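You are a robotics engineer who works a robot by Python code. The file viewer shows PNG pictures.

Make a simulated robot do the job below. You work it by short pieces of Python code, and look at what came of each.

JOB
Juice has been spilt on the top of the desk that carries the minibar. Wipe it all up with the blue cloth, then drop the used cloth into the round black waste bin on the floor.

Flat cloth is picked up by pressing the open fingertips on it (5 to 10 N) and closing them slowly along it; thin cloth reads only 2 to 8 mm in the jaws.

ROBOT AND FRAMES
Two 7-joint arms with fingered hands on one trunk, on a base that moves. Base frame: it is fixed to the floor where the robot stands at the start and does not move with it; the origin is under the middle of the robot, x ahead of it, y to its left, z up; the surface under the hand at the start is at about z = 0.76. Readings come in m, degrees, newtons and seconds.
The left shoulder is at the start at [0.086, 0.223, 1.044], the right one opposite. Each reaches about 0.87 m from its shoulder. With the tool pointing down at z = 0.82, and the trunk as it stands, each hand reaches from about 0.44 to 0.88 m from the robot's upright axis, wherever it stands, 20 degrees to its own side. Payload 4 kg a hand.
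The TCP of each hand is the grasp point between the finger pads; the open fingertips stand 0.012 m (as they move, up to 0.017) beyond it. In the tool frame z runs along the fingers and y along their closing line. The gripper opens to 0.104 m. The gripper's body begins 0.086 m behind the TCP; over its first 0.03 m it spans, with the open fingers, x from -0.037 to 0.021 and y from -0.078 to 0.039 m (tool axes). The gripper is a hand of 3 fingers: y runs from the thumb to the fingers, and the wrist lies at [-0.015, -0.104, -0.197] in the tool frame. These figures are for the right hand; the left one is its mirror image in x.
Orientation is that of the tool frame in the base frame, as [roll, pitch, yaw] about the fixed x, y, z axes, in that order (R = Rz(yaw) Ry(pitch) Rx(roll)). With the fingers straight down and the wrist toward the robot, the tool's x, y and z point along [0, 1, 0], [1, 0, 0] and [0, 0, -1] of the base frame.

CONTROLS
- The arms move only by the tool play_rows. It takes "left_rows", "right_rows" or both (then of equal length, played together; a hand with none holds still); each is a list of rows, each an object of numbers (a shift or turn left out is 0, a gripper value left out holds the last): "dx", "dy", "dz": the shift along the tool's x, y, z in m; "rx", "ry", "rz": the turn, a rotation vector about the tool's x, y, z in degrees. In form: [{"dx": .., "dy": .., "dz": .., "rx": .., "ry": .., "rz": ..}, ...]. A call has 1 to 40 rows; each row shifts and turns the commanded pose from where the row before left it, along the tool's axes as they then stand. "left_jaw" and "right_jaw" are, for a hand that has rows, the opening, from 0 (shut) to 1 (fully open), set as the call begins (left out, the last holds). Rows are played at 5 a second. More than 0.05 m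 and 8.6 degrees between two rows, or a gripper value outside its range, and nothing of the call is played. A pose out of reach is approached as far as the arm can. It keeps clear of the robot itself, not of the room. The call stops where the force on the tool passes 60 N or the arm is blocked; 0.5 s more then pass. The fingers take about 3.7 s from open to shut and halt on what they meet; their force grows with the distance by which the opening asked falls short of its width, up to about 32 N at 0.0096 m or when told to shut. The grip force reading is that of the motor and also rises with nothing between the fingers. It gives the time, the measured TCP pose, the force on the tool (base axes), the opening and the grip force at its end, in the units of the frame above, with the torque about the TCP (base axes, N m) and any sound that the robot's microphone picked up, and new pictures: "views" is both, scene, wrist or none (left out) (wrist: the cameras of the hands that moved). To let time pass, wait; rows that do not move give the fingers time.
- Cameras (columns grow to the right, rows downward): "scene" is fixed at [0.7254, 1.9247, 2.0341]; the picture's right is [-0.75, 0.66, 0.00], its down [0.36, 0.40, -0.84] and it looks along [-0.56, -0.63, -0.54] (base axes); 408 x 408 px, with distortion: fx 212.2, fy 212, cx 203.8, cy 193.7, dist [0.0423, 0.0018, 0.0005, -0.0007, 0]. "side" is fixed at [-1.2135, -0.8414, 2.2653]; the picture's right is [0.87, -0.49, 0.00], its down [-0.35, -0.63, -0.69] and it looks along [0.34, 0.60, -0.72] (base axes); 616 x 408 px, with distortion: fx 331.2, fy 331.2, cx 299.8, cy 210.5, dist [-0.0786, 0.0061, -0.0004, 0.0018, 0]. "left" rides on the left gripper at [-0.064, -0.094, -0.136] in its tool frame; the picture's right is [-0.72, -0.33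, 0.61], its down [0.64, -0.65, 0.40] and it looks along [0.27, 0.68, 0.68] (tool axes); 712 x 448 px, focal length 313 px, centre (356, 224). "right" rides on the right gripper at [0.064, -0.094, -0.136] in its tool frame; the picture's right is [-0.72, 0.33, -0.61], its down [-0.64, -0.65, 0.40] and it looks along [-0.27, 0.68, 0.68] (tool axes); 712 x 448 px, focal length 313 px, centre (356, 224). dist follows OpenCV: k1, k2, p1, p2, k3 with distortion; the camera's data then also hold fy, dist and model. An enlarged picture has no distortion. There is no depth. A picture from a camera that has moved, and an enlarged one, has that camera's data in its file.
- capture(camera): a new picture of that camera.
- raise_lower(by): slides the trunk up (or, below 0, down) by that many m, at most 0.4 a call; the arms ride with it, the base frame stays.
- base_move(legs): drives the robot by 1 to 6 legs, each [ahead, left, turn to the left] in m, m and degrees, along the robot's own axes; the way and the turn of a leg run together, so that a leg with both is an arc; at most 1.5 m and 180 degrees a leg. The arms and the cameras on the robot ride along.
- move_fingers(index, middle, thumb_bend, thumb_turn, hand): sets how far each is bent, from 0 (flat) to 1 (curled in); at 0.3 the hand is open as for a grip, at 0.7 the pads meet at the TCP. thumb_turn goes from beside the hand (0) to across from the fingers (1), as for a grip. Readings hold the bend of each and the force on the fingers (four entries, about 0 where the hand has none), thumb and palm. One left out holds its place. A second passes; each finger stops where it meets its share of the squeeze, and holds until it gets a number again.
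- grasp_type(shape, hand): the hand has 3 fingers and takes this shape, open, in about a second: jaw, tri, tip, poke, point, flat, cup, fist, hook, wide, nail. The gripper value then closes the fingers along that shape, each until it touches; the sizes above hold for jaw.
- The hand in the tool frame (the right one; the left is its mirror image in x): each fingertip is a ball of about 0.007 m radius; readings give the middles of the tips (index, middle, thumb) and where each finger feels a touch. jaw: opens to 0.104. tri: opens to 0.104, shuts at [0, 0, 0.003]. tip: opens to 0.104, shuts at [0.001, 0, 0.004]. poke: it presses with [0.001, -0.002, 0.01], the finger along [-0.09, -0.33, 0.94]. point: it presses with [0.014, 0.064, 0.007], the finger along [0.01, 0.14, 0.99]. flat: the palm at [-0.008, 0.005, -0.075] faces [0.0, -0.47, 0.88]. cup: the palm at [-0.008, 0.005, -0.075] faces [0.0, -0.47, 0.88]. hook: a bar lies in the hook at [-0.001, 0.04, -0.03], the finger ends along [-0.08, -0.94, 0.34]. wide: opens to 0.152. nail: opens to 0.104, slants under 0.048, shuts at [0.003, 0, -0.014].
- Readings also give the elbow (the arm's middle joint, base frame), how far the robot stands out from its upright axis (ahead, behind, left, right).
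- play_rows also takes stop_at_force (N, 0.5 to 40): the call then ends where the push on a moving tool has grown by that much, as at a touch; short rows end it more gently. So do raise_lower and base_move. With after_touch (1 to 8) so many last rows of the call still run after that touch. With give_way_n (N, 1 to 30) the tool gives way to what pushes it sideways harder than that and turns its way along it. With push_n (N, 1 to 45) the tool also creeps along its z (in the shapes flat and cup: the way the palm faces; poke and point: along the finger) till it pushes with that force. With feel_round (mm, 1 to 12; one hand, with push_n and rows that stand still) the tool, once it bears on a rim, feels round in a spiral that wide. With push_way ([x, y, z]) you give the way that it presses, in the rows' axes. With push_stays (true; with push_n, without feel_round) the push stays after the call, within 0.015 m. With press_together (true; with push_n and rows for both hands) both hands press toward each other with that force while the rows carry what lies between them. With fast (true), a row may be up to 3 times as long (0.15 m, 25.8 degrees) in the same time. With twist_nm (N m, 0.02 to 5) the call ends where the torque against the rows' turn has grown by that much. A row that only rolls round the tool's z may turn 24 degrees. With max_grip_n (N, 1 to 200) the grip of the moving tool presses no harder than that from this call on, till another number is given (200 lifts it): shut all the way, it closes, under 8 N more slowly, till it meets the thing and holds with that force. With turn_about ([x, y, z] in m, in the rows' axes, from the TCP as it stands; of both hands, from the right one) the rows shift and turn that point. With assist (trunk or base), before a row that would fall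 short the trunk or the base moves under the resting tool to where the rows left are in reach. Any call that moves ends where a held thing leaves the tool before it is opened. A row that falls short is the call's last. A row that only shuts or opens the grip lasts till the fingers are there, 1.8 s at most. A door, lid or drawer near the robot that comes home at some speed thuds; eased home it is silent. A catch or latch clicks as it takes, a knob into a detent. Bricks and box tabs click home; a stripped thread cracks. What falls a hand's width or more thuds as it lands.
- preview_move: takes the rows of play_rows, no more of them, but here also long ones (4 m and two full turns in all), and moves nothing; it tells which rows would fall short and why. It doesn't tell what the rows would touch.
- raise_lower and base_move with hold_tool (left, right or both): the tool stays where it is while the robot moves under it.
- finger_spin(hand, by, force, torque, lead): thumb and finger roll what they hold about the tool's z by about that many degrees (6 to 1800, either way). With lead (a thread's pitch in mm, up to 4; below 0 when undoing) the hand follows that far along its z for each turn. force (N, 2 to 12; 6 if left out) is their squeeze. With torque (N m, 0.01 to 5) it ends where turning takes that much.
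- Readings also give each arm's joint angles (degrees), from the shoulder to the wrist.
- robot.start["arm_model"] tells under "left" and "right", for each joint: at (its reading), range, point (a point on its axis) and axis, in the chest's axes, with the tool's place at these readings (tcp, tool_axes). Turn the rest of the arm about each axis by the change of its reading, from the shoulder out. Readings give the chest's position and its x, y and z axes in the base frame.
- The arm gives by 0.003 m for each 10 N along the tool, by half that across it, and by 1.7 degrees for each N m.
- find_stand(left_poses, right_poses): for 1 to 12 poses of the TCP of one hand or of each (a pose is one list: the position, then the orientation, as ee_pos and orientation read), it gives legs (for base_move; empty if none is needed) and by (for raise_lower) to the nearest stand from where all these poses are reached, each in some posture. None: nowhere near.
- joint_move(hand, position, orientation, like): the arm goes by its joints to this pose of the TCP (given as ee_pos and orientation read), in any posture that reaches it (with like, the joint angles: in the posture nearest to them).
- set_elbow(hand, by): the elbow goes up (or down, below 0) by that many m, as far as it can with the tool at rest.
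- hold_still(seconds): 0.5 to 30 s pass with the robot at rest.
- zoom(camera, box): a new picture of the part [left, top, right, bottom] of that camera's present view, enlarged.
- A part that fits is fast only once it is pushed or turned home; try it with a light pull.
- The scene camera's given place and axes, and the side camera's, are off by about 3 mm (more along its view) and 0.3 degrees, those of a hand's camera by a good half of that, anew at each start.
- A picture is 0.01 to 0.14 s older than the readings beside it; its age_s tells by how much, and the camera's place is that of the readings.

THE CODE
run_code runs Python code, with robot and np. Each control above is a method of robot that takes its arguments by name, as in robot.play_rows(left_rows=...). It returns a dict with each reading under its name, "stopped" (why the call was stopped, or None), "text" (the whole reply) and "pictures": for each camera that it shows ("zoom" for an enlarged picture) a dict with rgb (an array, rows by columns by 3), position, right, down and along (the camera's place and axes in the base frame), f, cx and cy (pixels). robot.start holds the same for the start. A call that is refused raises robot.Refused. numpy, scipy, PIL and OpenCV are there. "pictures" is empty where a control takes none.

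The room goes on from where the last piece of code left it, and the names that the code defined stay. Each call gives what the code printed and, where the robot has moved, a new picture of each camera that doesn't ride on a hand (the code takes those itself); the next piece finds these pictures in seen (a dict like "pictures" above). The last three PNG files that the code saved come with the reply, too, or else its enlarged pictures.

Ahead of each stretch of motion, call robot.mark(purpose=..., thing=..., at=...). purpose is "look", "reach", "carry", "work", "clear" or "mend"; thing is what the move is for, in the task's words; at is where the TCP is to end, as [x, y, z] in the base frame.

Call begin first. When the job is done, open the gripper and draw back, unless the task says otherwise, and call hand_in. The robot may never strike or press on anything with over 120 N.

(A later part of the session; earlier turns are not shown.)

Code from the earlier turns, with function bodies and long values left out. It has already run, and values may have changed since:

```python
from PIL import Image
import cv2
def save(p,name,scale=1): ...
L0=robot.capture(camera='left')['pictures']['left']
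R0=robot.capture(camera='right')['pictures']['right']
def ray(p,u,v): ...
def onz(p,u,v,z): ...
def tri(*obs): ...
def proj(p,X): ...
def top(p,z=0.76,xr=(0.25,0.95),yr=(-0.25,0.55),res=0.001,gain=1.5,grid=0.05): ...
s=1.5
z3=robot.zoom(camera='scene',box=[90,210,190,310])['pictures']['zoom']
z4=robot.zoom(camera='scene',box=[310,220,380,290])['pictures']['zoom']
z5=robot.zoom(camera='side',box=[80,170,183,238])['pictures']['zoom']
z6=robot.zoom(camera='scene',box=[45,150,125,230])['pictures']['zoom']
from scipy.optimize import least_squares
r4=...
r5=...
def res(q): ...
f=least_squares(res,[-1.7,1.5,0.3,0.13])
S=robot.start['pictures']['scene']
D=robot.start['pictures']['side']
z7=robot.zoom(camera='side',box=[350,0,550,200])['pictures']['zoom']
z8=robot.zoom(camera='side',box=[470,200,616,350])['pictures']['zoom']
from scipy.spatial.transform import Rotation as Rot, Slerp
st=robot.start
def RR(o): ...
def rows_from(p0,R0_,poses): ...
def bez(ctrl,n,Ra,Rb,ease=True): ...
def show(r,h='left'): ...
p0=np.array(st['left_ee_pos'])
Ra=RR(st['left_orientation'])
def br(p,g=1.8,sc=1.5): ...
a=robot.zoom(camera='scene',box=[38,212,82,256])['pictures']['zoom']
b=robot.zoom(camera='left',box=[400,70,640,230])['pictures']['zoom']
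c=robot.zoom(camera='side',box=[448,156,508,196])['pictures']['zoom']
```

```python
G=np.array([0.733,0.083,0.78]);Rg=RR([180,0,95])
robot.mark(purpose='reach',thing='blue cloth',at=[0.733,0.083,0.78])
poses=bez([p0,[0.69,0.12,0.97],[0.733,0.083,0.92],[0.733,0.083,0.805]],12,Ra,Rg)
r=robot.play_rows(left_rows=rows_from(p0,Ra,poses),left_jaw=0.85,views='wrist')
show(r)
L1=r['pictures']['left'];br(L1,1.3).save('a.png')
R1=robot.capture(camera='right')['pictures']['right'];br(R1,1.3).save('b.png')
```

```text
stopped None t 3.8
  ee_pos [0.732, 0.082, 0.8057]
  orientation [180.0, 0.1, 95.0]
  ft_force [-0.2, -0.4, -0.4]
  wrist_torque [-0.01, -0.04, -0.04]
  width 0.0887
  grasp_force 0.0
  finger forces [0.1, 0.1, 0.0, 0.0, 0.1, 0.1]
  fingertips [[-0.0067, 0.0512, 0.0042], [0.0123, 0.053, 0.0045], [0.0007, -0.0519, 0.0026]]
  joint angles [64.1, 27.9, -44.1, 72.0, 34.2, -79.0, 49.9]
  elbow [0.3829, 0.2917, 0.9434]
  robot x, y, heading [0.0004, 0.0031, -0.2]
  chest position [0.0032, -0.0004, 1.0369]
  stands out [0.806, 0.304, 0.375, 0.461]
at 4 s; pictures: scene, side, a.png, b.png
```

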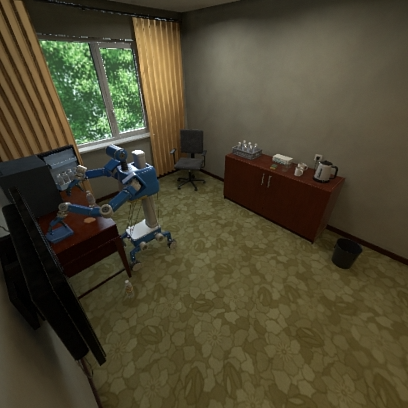

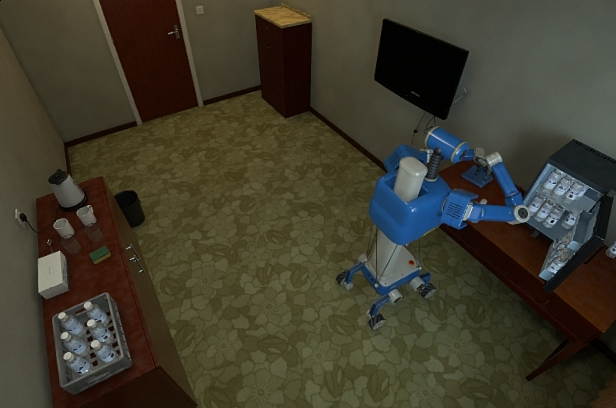

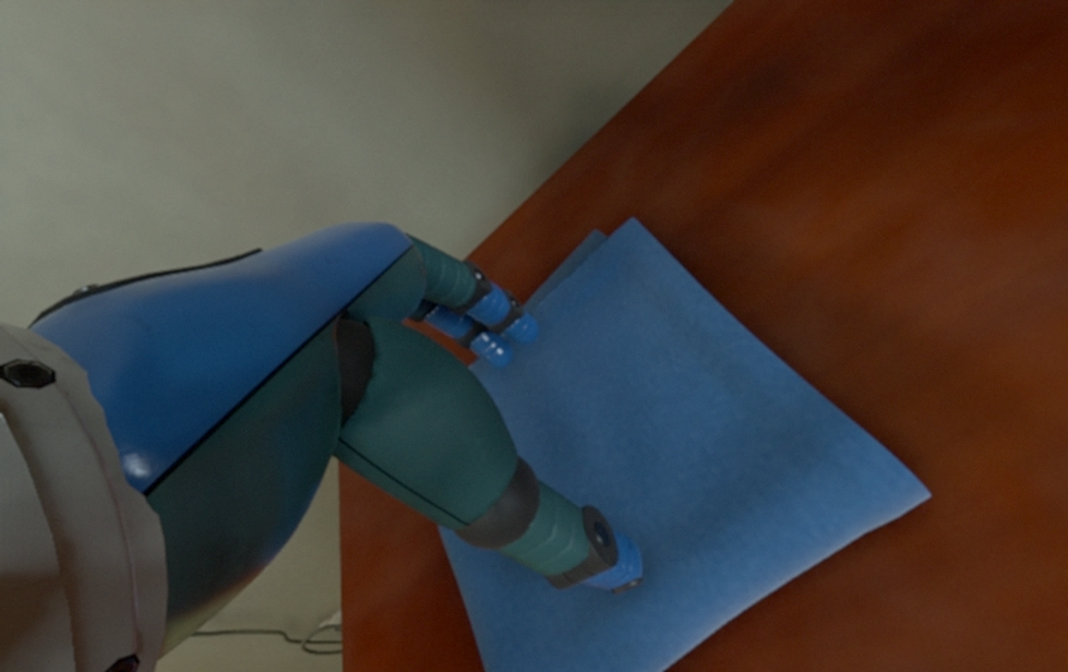

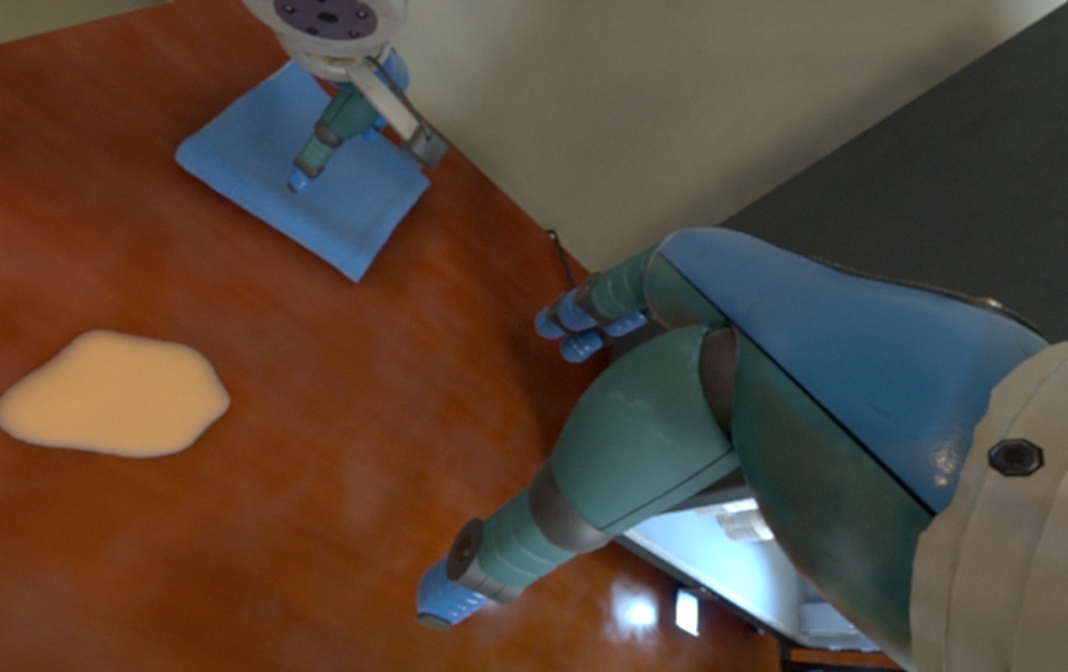

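```python
r=robot.play_rows(left_rows=[dict(dz=0.006),dict(dz=0.005),dict(dz=0.002)]+[dict(dz=0)]*4,push_n=8)
show(r);print(r['text'][:300])
if r['left_ft_force'][2]>4 and not r['stopped']:
    r=robot.play_rows(left_rows=[dict(dz=0)]*18,left_jaw=0,push_n=8,views='wrist')
    show(r)
L2=robot.capture(camera='left')['pictures']['left'];br(L2,1.3).save('a.png')
R2=robot.zoom(camera='right',box=[80,20,340,200])['pictures']['zoom'];br(R2,1.3).save('b.png')
a=robot.zoom(camera='scene',box=[30,200,100,270])['pictures']['zoom'];br(a,1.4,2).save('c.png')
```

```text
stopped None t 5.7
  ee_pos [0.7328, 0.0812, 0.7826]
  orientation [179.7, 0.2, 95.1]
  ft_force [0.3, 0.7, 7.7]
  wrist_torque [0.0, -0.06, 0.01]
  width 0.0852
  grasp_force 0.2
  finger forces [0.0, 0.0, 0.1, 0.1, 0.0, 0.0]
  fingertips [[-0.0067, 0.0512, 0.0042], [0.0107, 0.0513, 0.0041], [-0.0001, -0.0516, 0.0018]]
  joint angles [62.1, 27.0, -44.9, 70.9, 32.4, -76.4, 50.3]
  elbow [0.3797, 0.2888, 0.9339]
  robot x, y, heading [0.0004, 0.0031, -0.2]
  chest position [0.0028, -0.0004, 1.0364]
  stands out [0.806, 0.304, 0.373, 0.461]
clock: 5.7
left_ee_pos: [0.7328, 0.0812, 0.7826]
left_orientation: [179.7, 0.2, 95.1]
left_ft_force: [0.3, 0.7, 7.7]
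left_mean force: [-0.11, 0.01, 4.89]
left_wrist_torque: [0.0, -0.06, 0.01]
left_width: 0.0852
left_grasp_force: 0.2
left_shape: jaw
left_bend: [0.36, 0.36, 0.38, 0.98]
left_finger for
stopped None t 13.4
  ee_pos [0.7338, 0.0825, 0.7829]
  orientation [179.7, 0.2, 95.1]
  ft_force [1.5, 0.3, 8.6]
  wrist_torque [0.03, 0.05, -0.02]
  width 0.0001
  grasp_force 32.2
  finger forces [0.0, 0.0, 0.1, 0.0, 0.0, 0.0]
  fingertips [[-0.0065, 0.0044, 0.0048], [0.0145, 0.0034, 0.0031], [-0.0033, -0.0228, 0.0041]]
  joint angles [62.2, 27.0, -44.8, 70.7, 32.5, -76.3, 50.1]
  elbow [0.3838, 0.2931, 0.9358]
  robot x, y, heading [0.0004, 0.0031, -0.2]
  chest position [0.0027, -0.0005, 1.0364]
  stands out [0.779, 0.304, 0.372, 0.461]
at 13 s; pictures: scene, side, a.png, b.png, c.png
```

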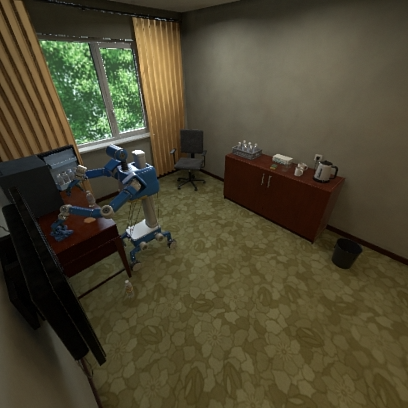

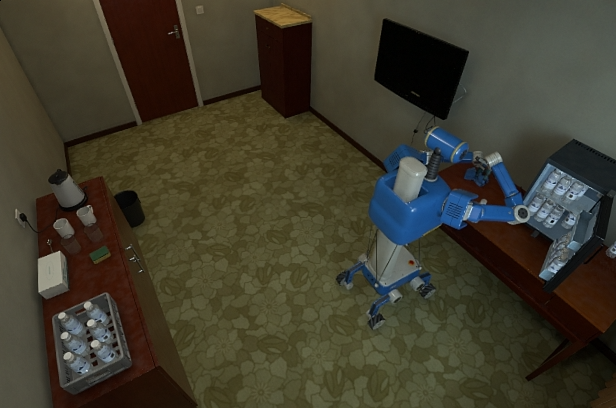

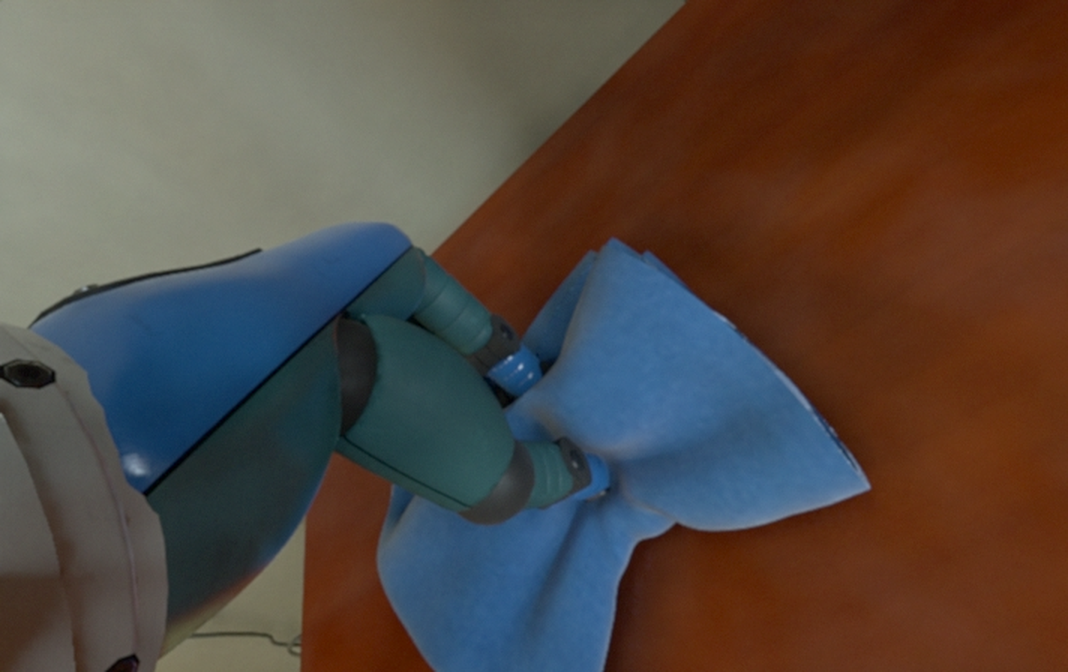

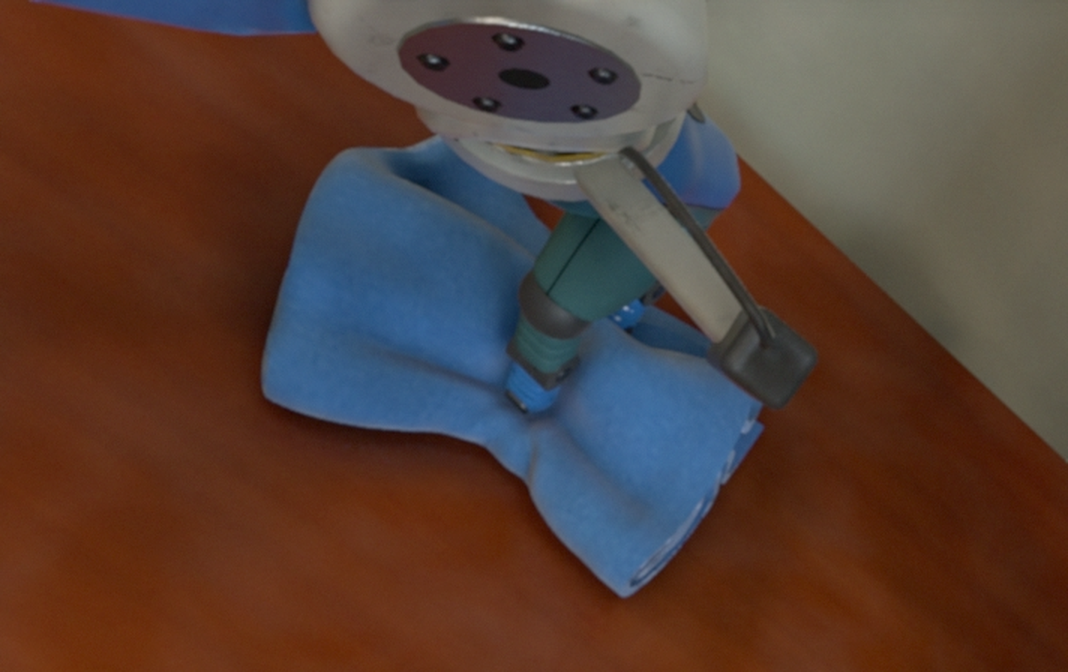

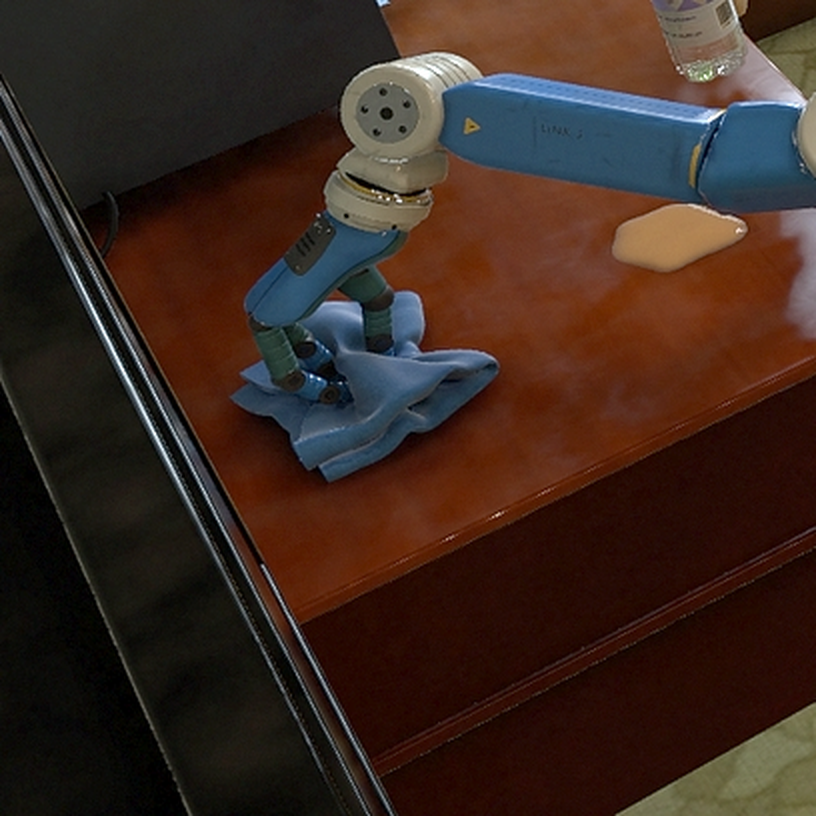

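```python
def cur(r,h='left'): return np.array(r[h+'_ee_pos']),RR(r[h+'_orientation'])
p,Rc=cur(r);Rw=RR([180,0,85])
robot.mark(purpose='carry',thing='blue cloth',at=[0.585,0.04,0.795])
poses=bez([p,p+[0,0,0.06],[0.62,0.048,0.85],[0.585,0.04,0.797]],10,Rc,Rw)
r=robot.play_rows(left_rows=rows_from(p,Rc,poses),views='wrist')
show(r)
br(r['pictures']['left'],1.3).save('a.png')
R2=robot.capture(camera='right')['pictures']['right'];br(R2,1.3).save('b.png')
a=robot.zoom(camera='scene',box=[50,185,120,255])['pictures']['zoom'];br(a,1.4,2).save('c.png')
```

```text
stopped None t 15.8
  ee_pos [0.5823, 0.0395, 0.7923]
  orientation [-179.7, -0.5, 85.0]
  ft_force [0.6, 0.6, 1.9]
  wrist_torque [0.05, -0.06, 0.08]
  width 0.0001
  grasp_force 31.8
  finger forces [0.1, 0.0, 0.0, 0.0, 0.0, 0.1]
  fingertips [[-0.0065, 0.0048, 0.0053], [0.0129, 0.003, 0.0033], [-0.0052, -0.0229, 0.0036]]
  joint angles [52.4, 33.5, -46.3, 107.7, 32.2, -91.8, 58.4]
  elbow [0.3489, 0.3411, 0.8976]
  robot x, y, heading [0.0004, 0.0031, -0.2]
  chest position [0.0024, 0.0009, 1.0355]
  stands out [0.63, 0.304, 0.412, 0.461]
at 16 s; pictures: scene, side, a.png, b.png, c.png
```

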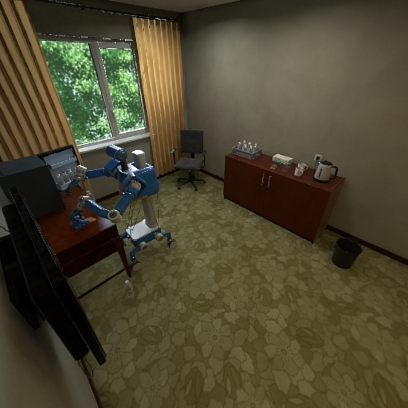

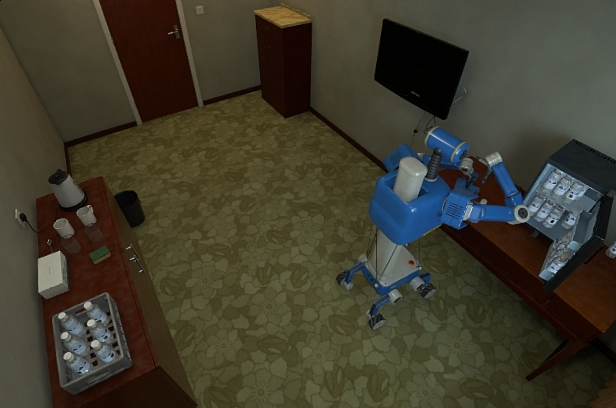

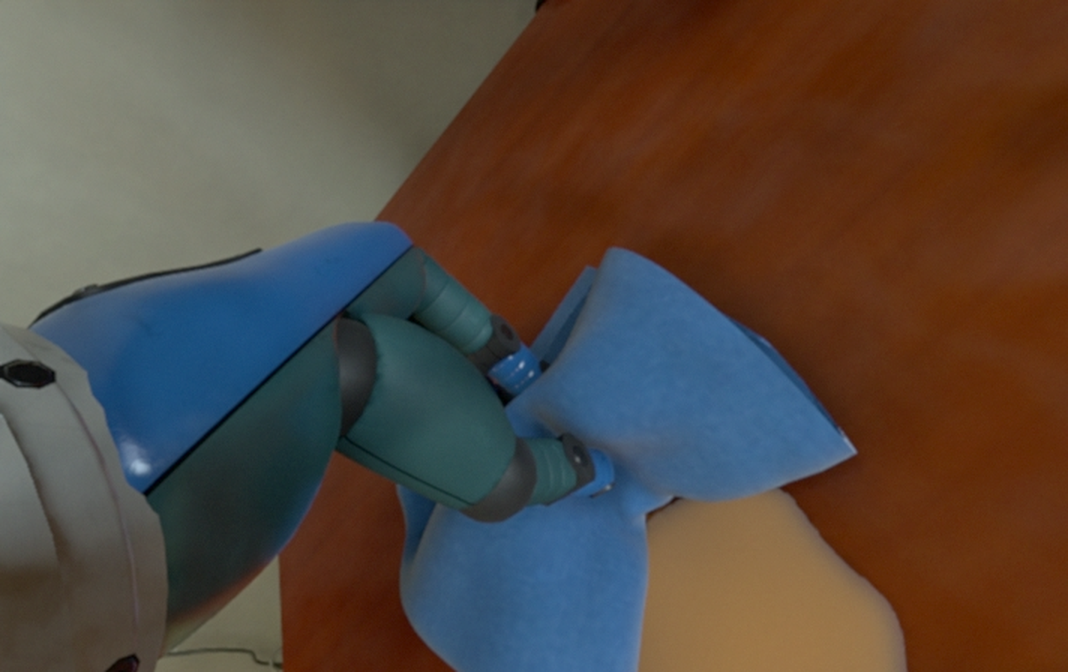

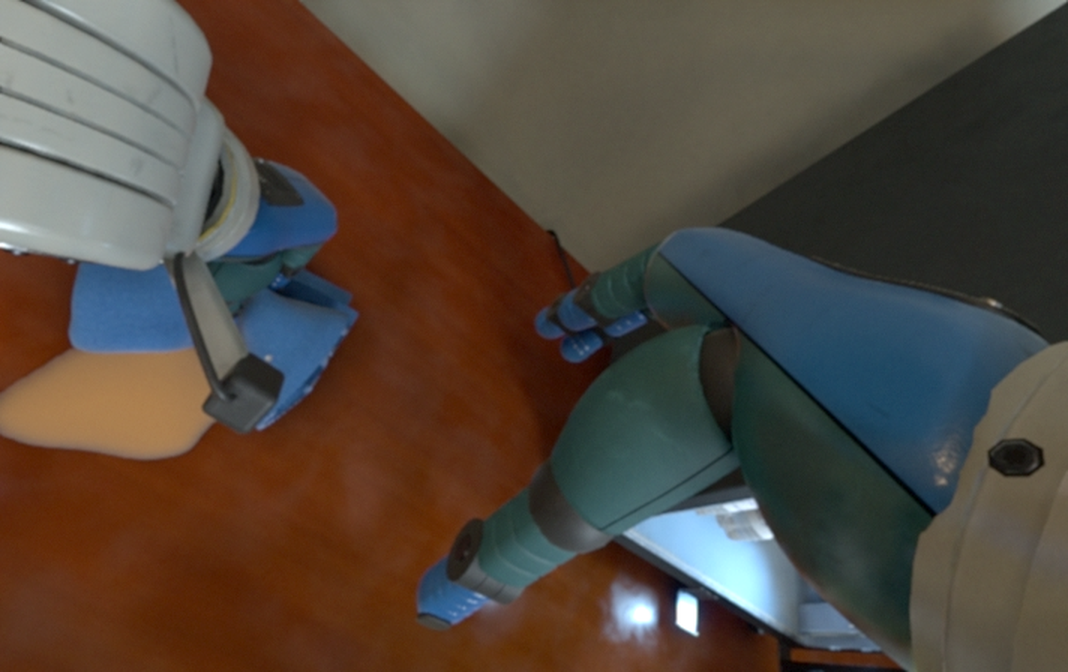

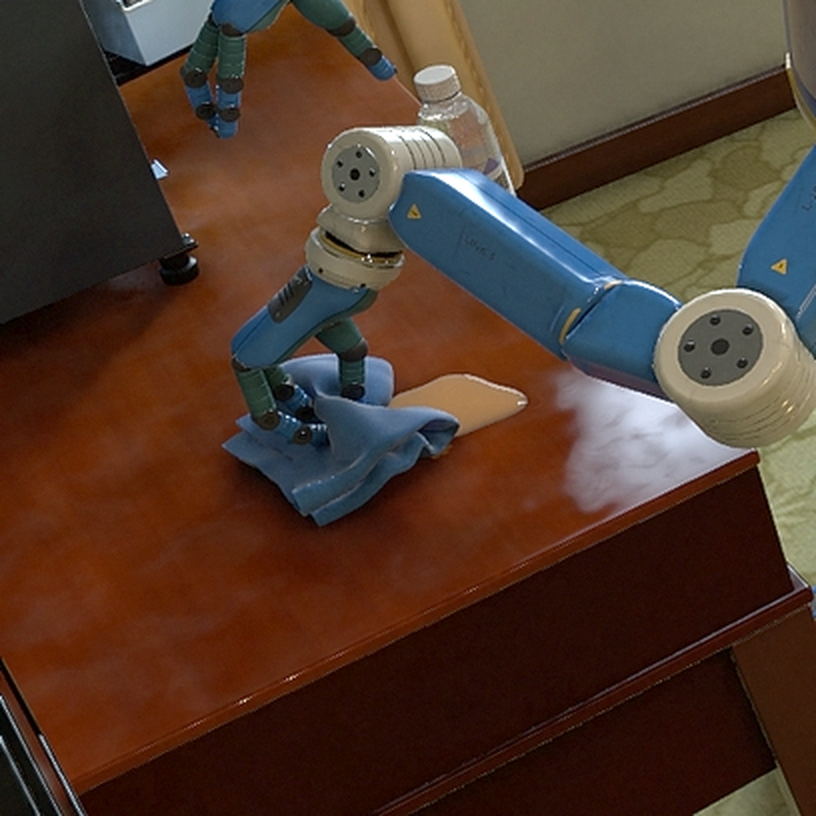

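```python
p,Rc=cur(r)
robot.mark(purpose='work',thing='spilt juice',at=[0.45,0.047,0.783])
poses=[(p+[-0.002,0,-0.003],Rw),(p+[-0.005,0,-0.004],Rw)]
q=poses[-1][0]
for k in range(1,21): poses.append((q+(np.array([0.45,0.047,q[2]])-q)*k/20,Rw))
r=robot.play_rows(left_rows=rows_from(p,Rc,poses),push_n=6,views='wrist')
show(r)
br(r['pictures']['left'],1.3).save('a.png')
R2=robot.capture(camera='right')['pictures']['right'];br(R2,1.3).save('b.png')
a=robot.zoom(camera='scene',box=[55,185,125,255])['pictures']['zoom'];br(a,1.4,2).save('c.png')
```

```text
stopped None t 20.8
  ee_pos [0.4515, 0.0477, 0.786]
  orientation [-179.9, 0.3, 85.2]
  ft_force [3.7, 0.5, 5.1]
  wrist_torque [-0.02, -0.01, -0.01]
  width 0.0001
  grasp_force 32.4
  finger forces [0.0, 0.0, 0.1, 0.0, 0.0, 0.0]
  fingertips [[-0.0065, 0.0048, 0.0053], [0.0129, 0.003, 0.0033], [-0.0052, -0.0229, 0.0036]]
  joint angles [42.6, 36.3, -48.7, 133.5, 26.8, -105.4, 69.5]
  elbow [0.3086, 0.3639, 0.8624]
  robot x, y, heading [0.0004, 0.0031, -0.2]
  chest position [0.0021, 0.0009, 1.0355]
  stands out [0.576, 0.304, 0.44, 0.461]
at 21 s; pictures: scene, side, a.png, b.png, c.png
```

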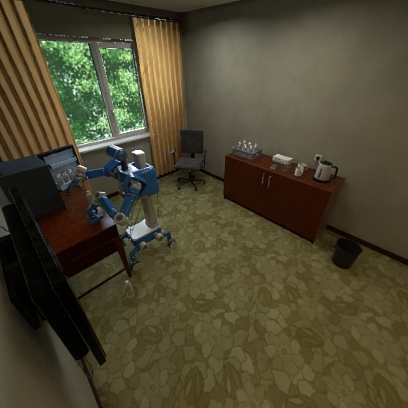

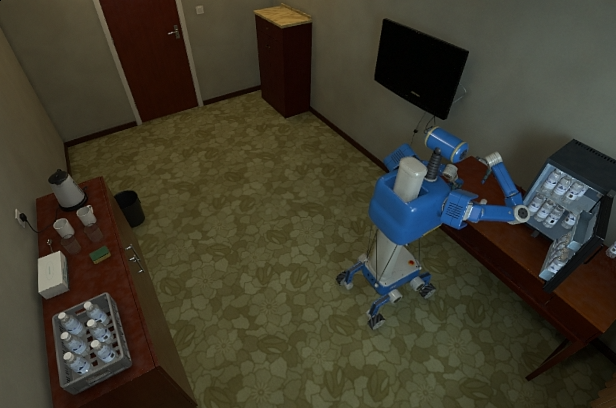

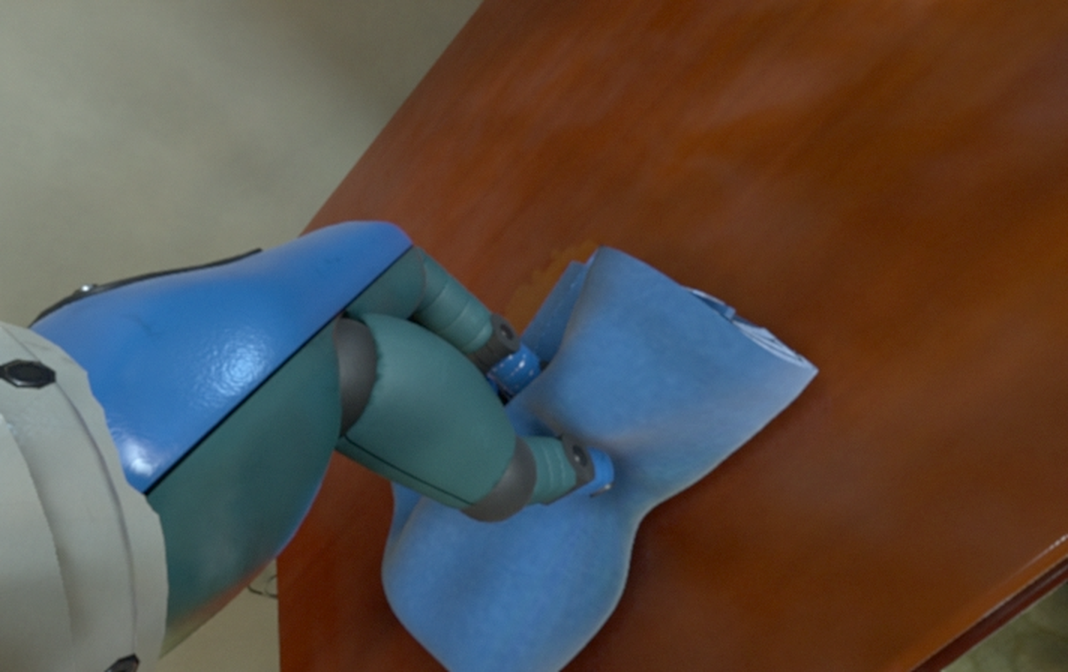

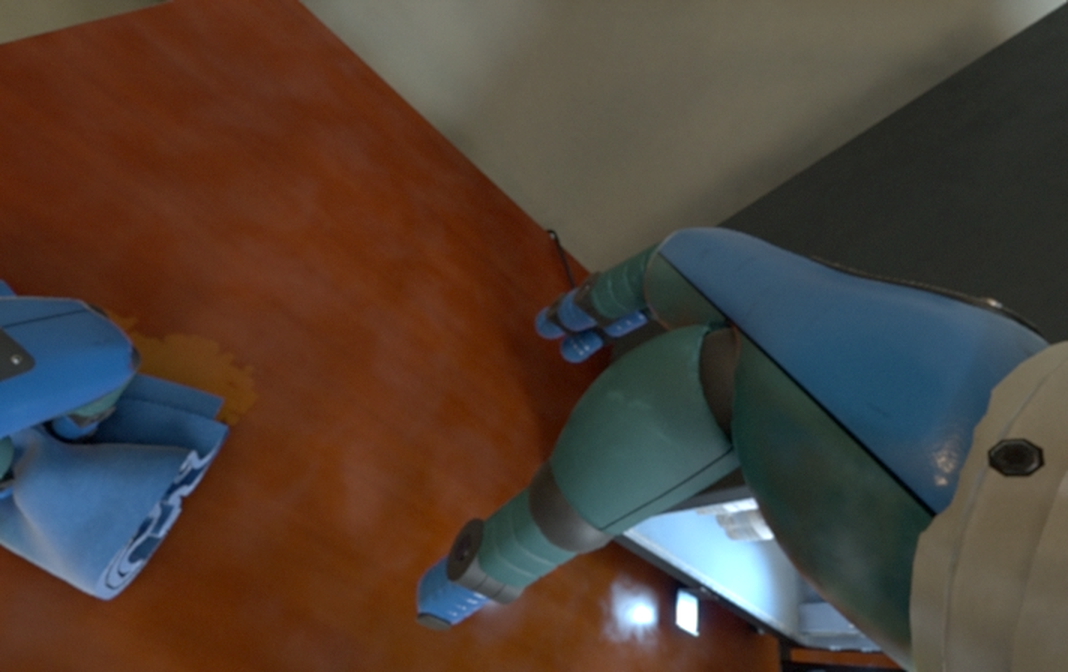

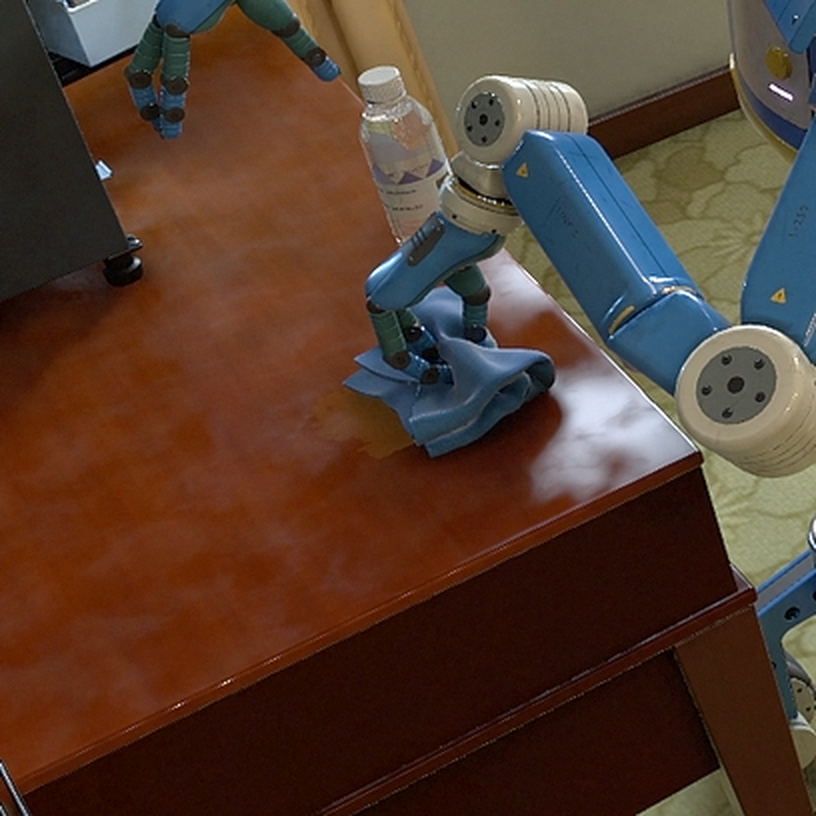

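```python
from scipy.interpolate import splprep, splev
def wipe_poses(p,pts,step,R):
    P=np.array([p[:2]]+[list(x) for x in pts],float)
    # Chaikin smoothing
    for _ in range(3):
        Q=[P[0]]
        for a,b in zip(P[:-1],P[1:]):
            L=np.linalg.norm(b-a); f=min(0.25,0.012/max(L,1e-9))
            Q+= [a+(b-a)*f,b-(b-a)*f]
        Q.append(P[-1]);P=np.array(Q)
    L=np.r_[0,np.cumsum(np.linalg.norm(np.diff(P,axis=0),axis=1))]
    n=int(np.ceil(L[-1]/step))
    return [(np.array([np.interp(L[-1]*k/n,L,P[:,0]),np.interp(L[-1]*k/n,L,P[:,1]),p[2]]),R) for k in range(1,n+1)]
def look():
    global Lc,Rc_,Sc
    Lc=robot.capture(camera='left')['pictures']['left']
    Rc_=robot.zoom(camera='right',box=[0,150,356,448])['pictures']['zoom']
    Sc=robot.zoom(camera='scene',box=[55,185,125,255])['pictures']['zoom']
    kw=dict(xr=(0.32,0.72),yr=(-0.12,0.2),res=0.0006,gain=2.0)
    Image.fromarray(np.hstack([top(Lc,**kw),top(Rc_,**kw),top(Sc,**kw)])).save('a.png')
    br(Rc_,1.4).save('b.png');br(Sc,1.4,2).save('c.png')
p,Rc=cur(r)
robot.mark(purpose='work',thing='spilt juice',at=[0.615,0.015,0.785])
poses=wipe_poses(p,[(0.435,0.047),(0.435,0.017),(0.615,0.013)],0.008,Rw);print(len(poses))
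r=robot.play_rows(left_rows=rows_from(p,Rc,poses),push_n=7)
show(r);look()
```

```text
27
stopped None t 26.6
  ee_pos [0.6114, 0.0122, 0.7848]
  orientation [-179.8, 0.1, 84.7]
  ft_force [-3.2, 0.3, 7.1]
  wrist_torque [-0.02, 0.13, 0.04]
  width 0.0001
  grasp_force 32.2
  finger forces [0.0, 0.0, 0.0, 0.0, 0.1, 0.0]
  fingertips [[-0.0057, 0.0041, 0.0049], [0.0129, 0.003, 0.0033], [-0.0052, -0.0229, 0.0036]]
  joint angles [54.2, 27.1, -45.8, 98.0, 29.7, -89.0, 55.1]
  elbow [0.3575, 0.3054, 0.8936]
  robot x, y, heading [0.0004, 0.0031, -0.2]
  chest position [0.0023, -0.0013, 1.0359]
  stands out [0.659, 0.304, 0.377, 0.461]
at 27 s; pictures: scene, side, a.png, b.png, c.png
```

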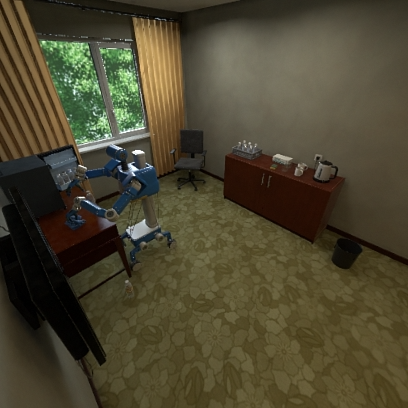

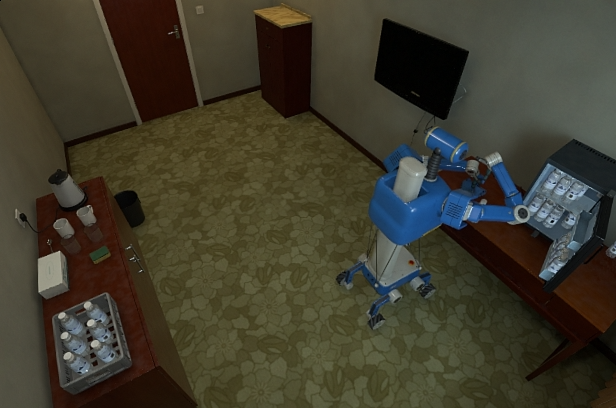

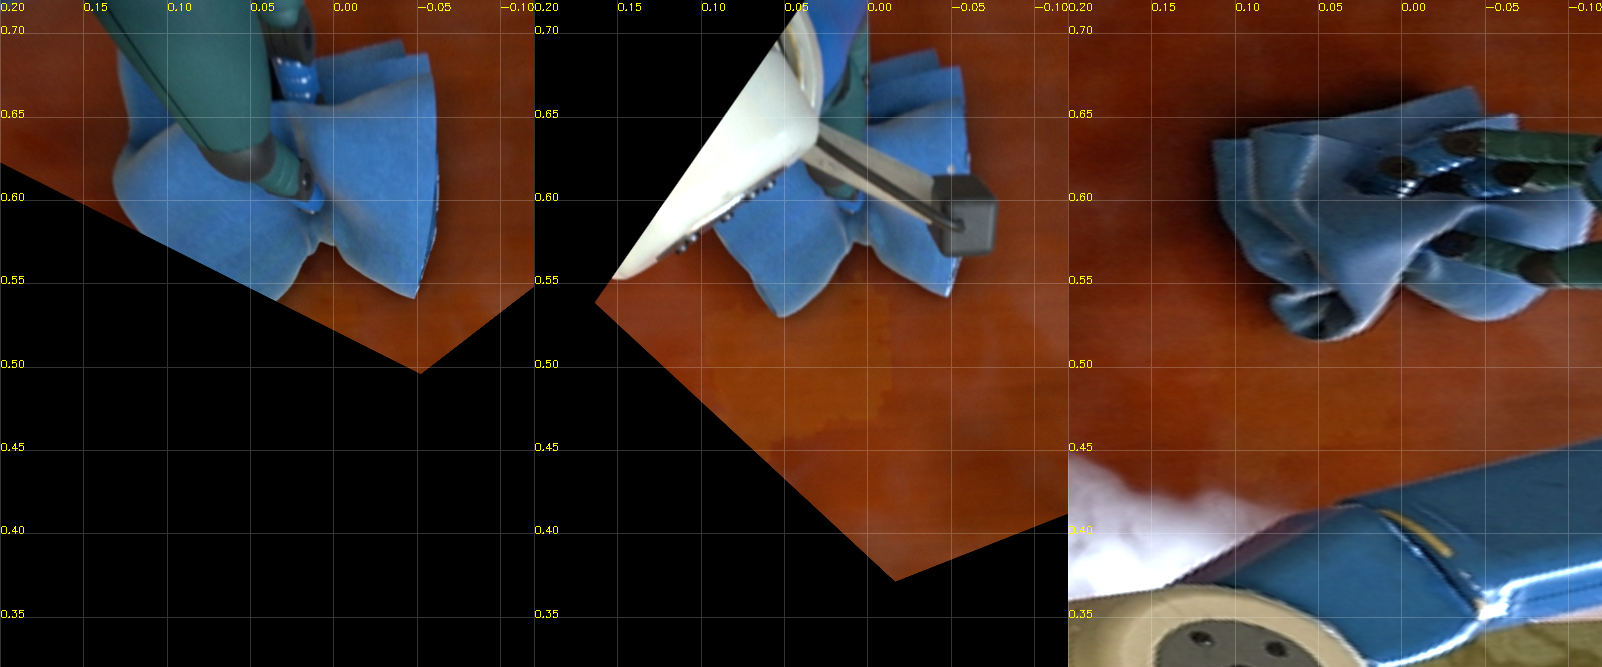

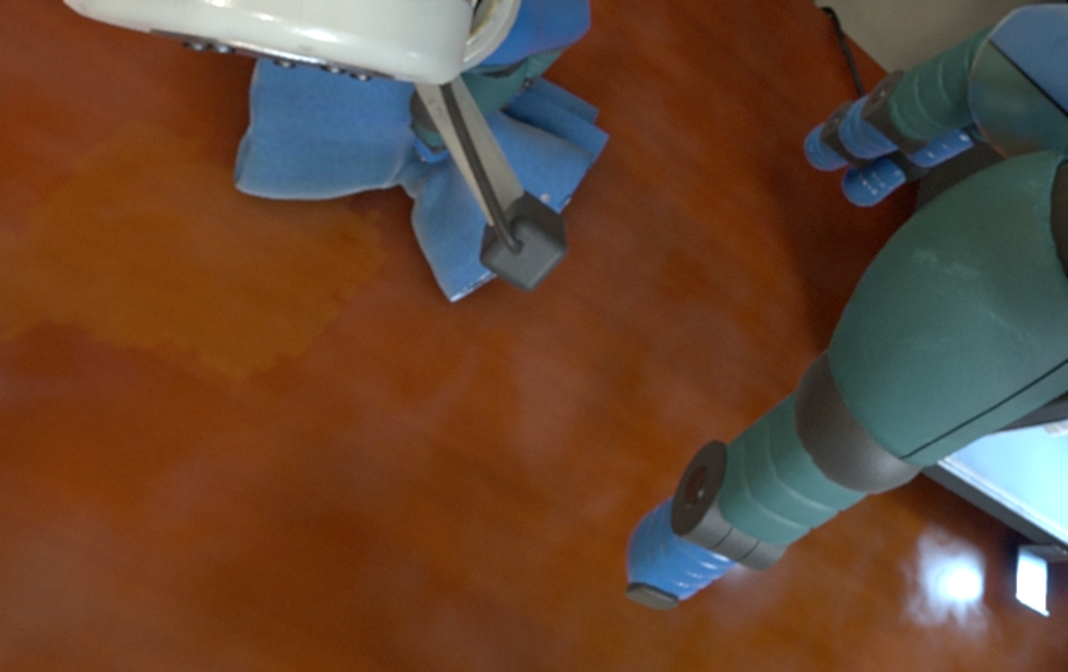

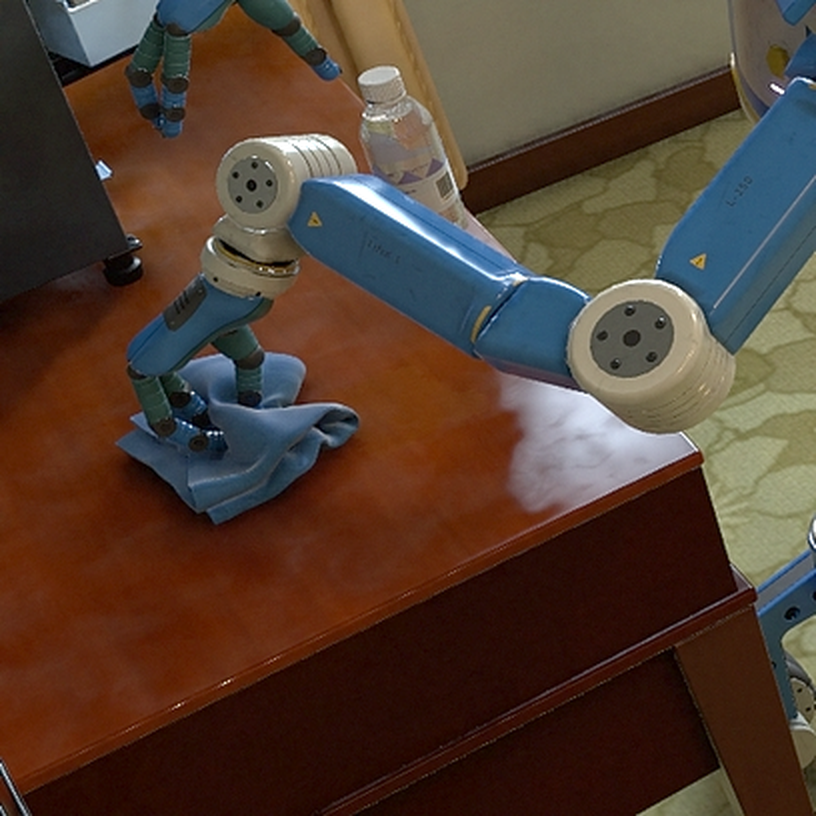

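```python
Rprev=Rc_
p,Rc=cur(r)
robot.mark(purpose='work',thing='spilt juice',at=[0.62,0.035,0.785])
poses=wipe_poses(p,[(0.585,0.072),(0.43,0.075),(0.43,0.037),(0.62,0.033)],0.0112,Rw);print(len(poses))
r=robot.play_rows(left_rows=rows_from(p,Rc,poses),push_n=7)
show(r);look()
```

```text
39
stopped None t 34.9
  ee_pos [0.6198, 0.0303, 0.7852]
  orientation [-180.0, 0.1, 85.0]
  ft_force [-2.5, -0.1, 7.4]
  wrist_torque [-0.03, 0.11, 0.02]
  width 0.0001
  grasp_force 32.0
  finger forces [0.0, 0.1, 0.0, 0.1, 0.0, 0.1]
  fingertips [[-0.0057, 0.0041, 0.0049], [0.0104, 0.0029, 0.0032], [-0.0052, -0.0229, 0.0036]]
  joint angles [51.9, 27.8, -42.5, 98.0, 28.8, -88.6, 51.7]
  elbow [0.3507, 0.3128, 0.8871]
  robot x, y, heading [0.0004, 0.0031, -0.2]
  chest position [0.0025, -0.0012, 1.0359]
  stands out [0.667, 0.304, 0.387, 0.461]
at 35 s; pictures: scene, side, a.png, b.png, c.png
```

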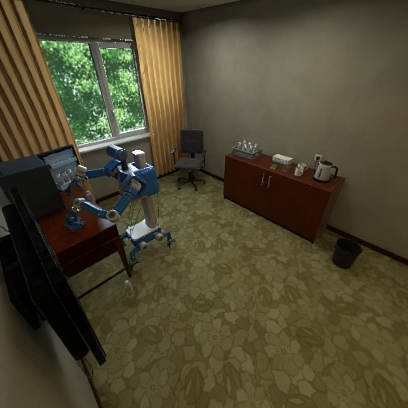

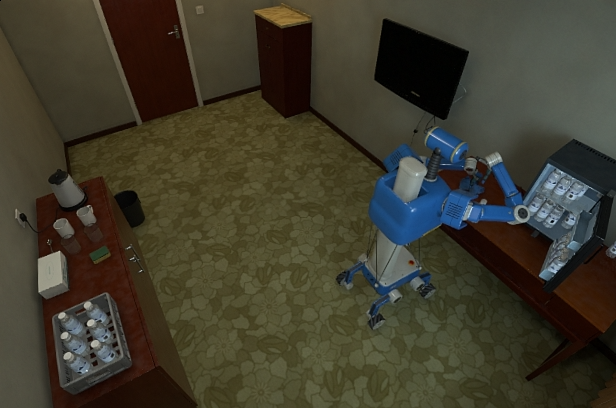

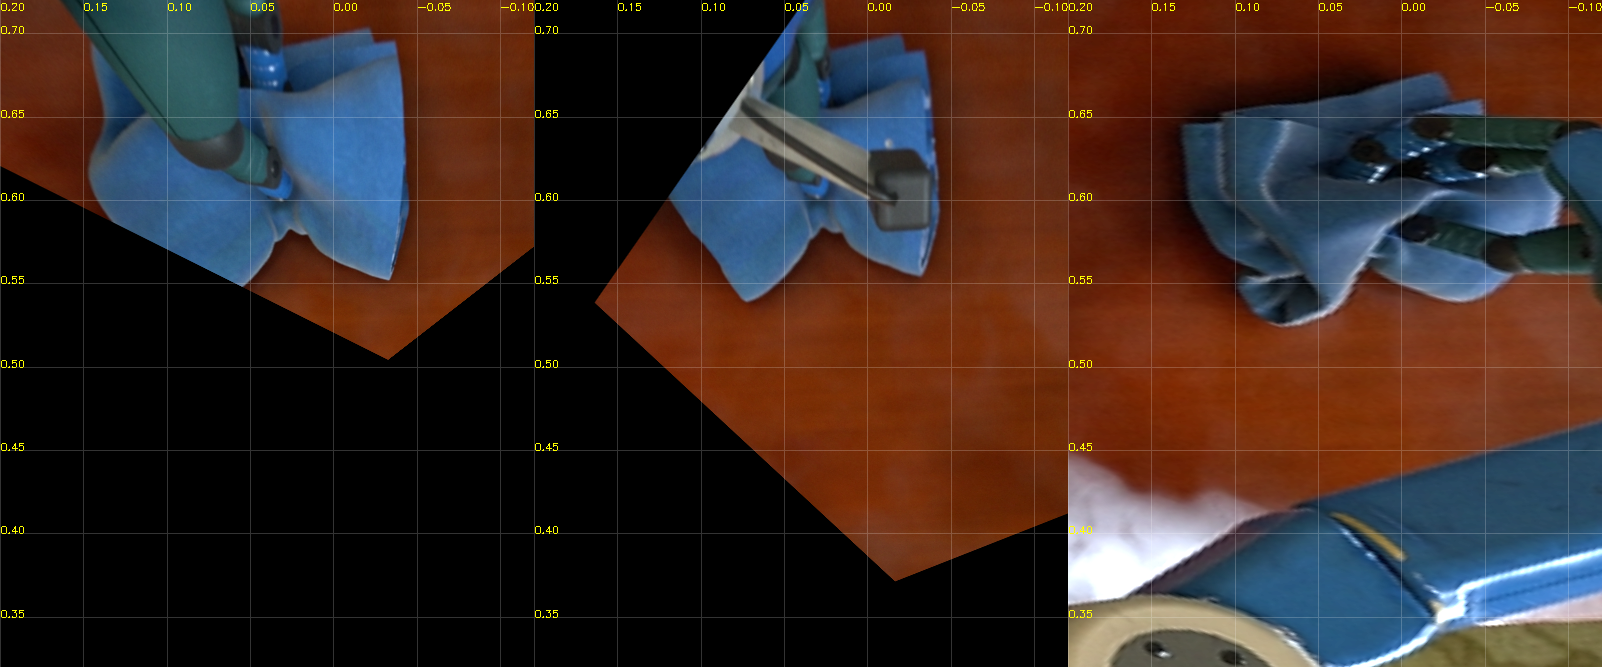

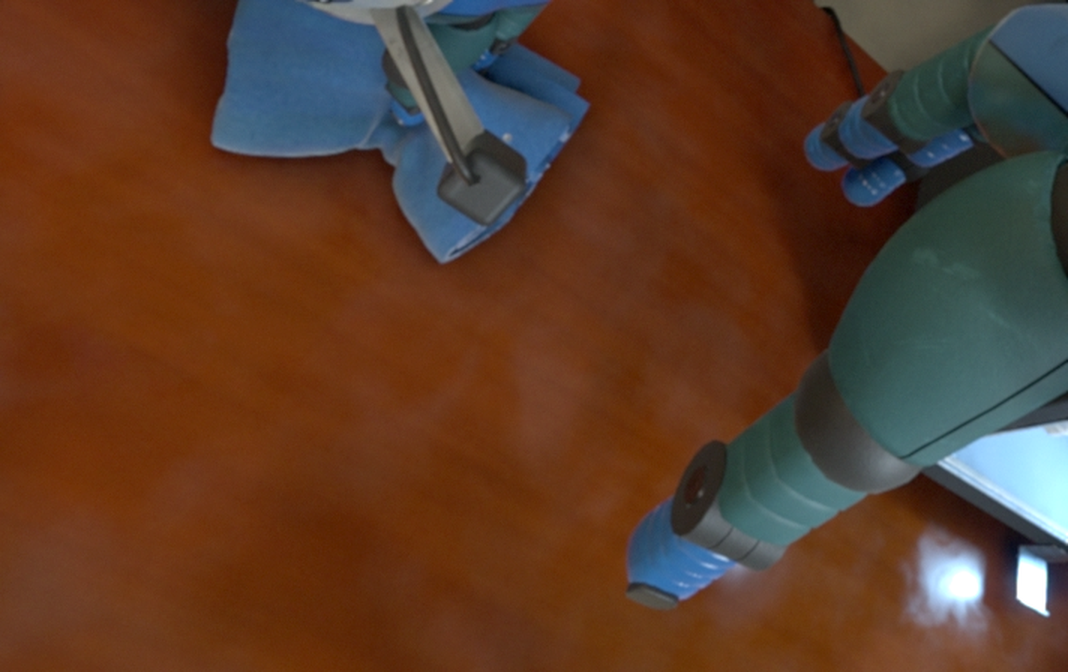

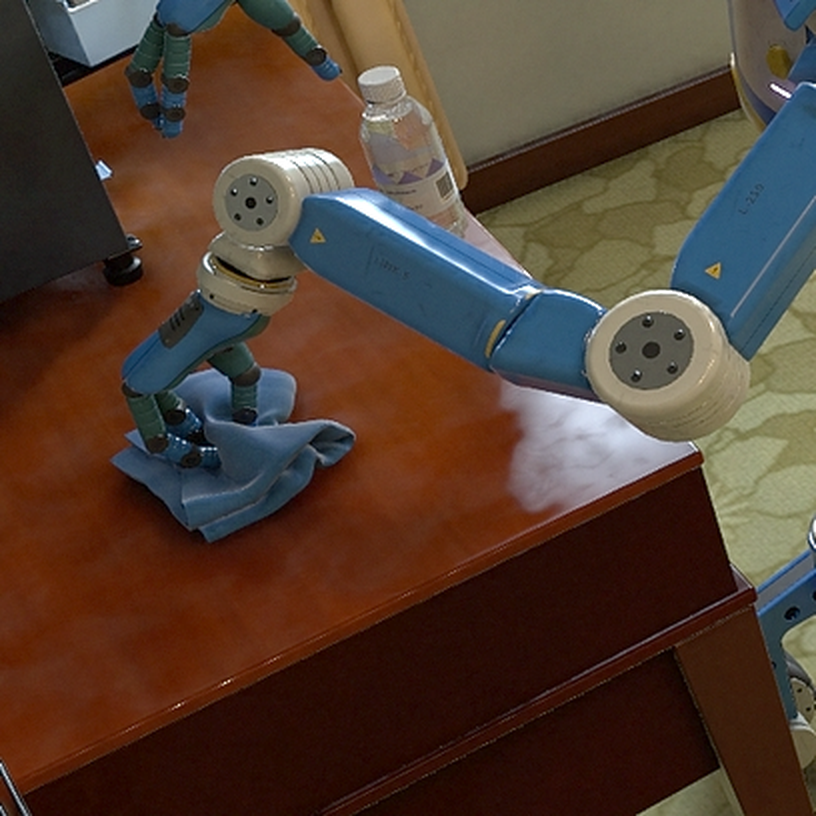

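```python
def avgzoom(cam,box,n=5):
    ps=[robot.zoom(camera=cam,box=box)['pictures']['zoom'] for _ in range(n)]
    q=dict(ps[0]);q['rgb']=np.mean([x['rgb'].astype(np.float32) for x in ps],0);return q
def topf(p,xr,yr,res,z=0.76):
    xs=np.arange(xr[1],xr[0],-res); ys=np.arange(yr[1],yr[0],-res)
    X,Y=np.meshgrid(xs,ys,indexing='ij')
    u,v=proj(p,np.stack([X,Y,np.full_like(X,z)],-1))
    return cv2.remap(p['rgb'].astype(np.float32),u.astype(np.float32),v.astype(np.float32),cv2.INTER_LINEAR)
def stretch(im,k=7):
    im=cv2.GaussianBlur(im,(0,0),1.5)
    m=(im[...,0]>1.6*im[...,2])&(im[...,0]>30)
    med=np.median(im[m],0)
    return np.clip((im-med)*k+128,0,255).astype(np.uint8)
A=avgzoom('right',[0,150,356,448]);B=avgzoom('scene',[55,185,125,255])
kw=dict(xr=(0.36,0.62),yr=(-0.08,0.17),res=0.0005)
Image.fromarray(np.hstack([stretch(topf(Rprev,**kw)),stretch(topf(A,**kw)),stretch(topf(B,**kw))])).save('a.png')
```

```text
at 35 s; pictures: a.png
```

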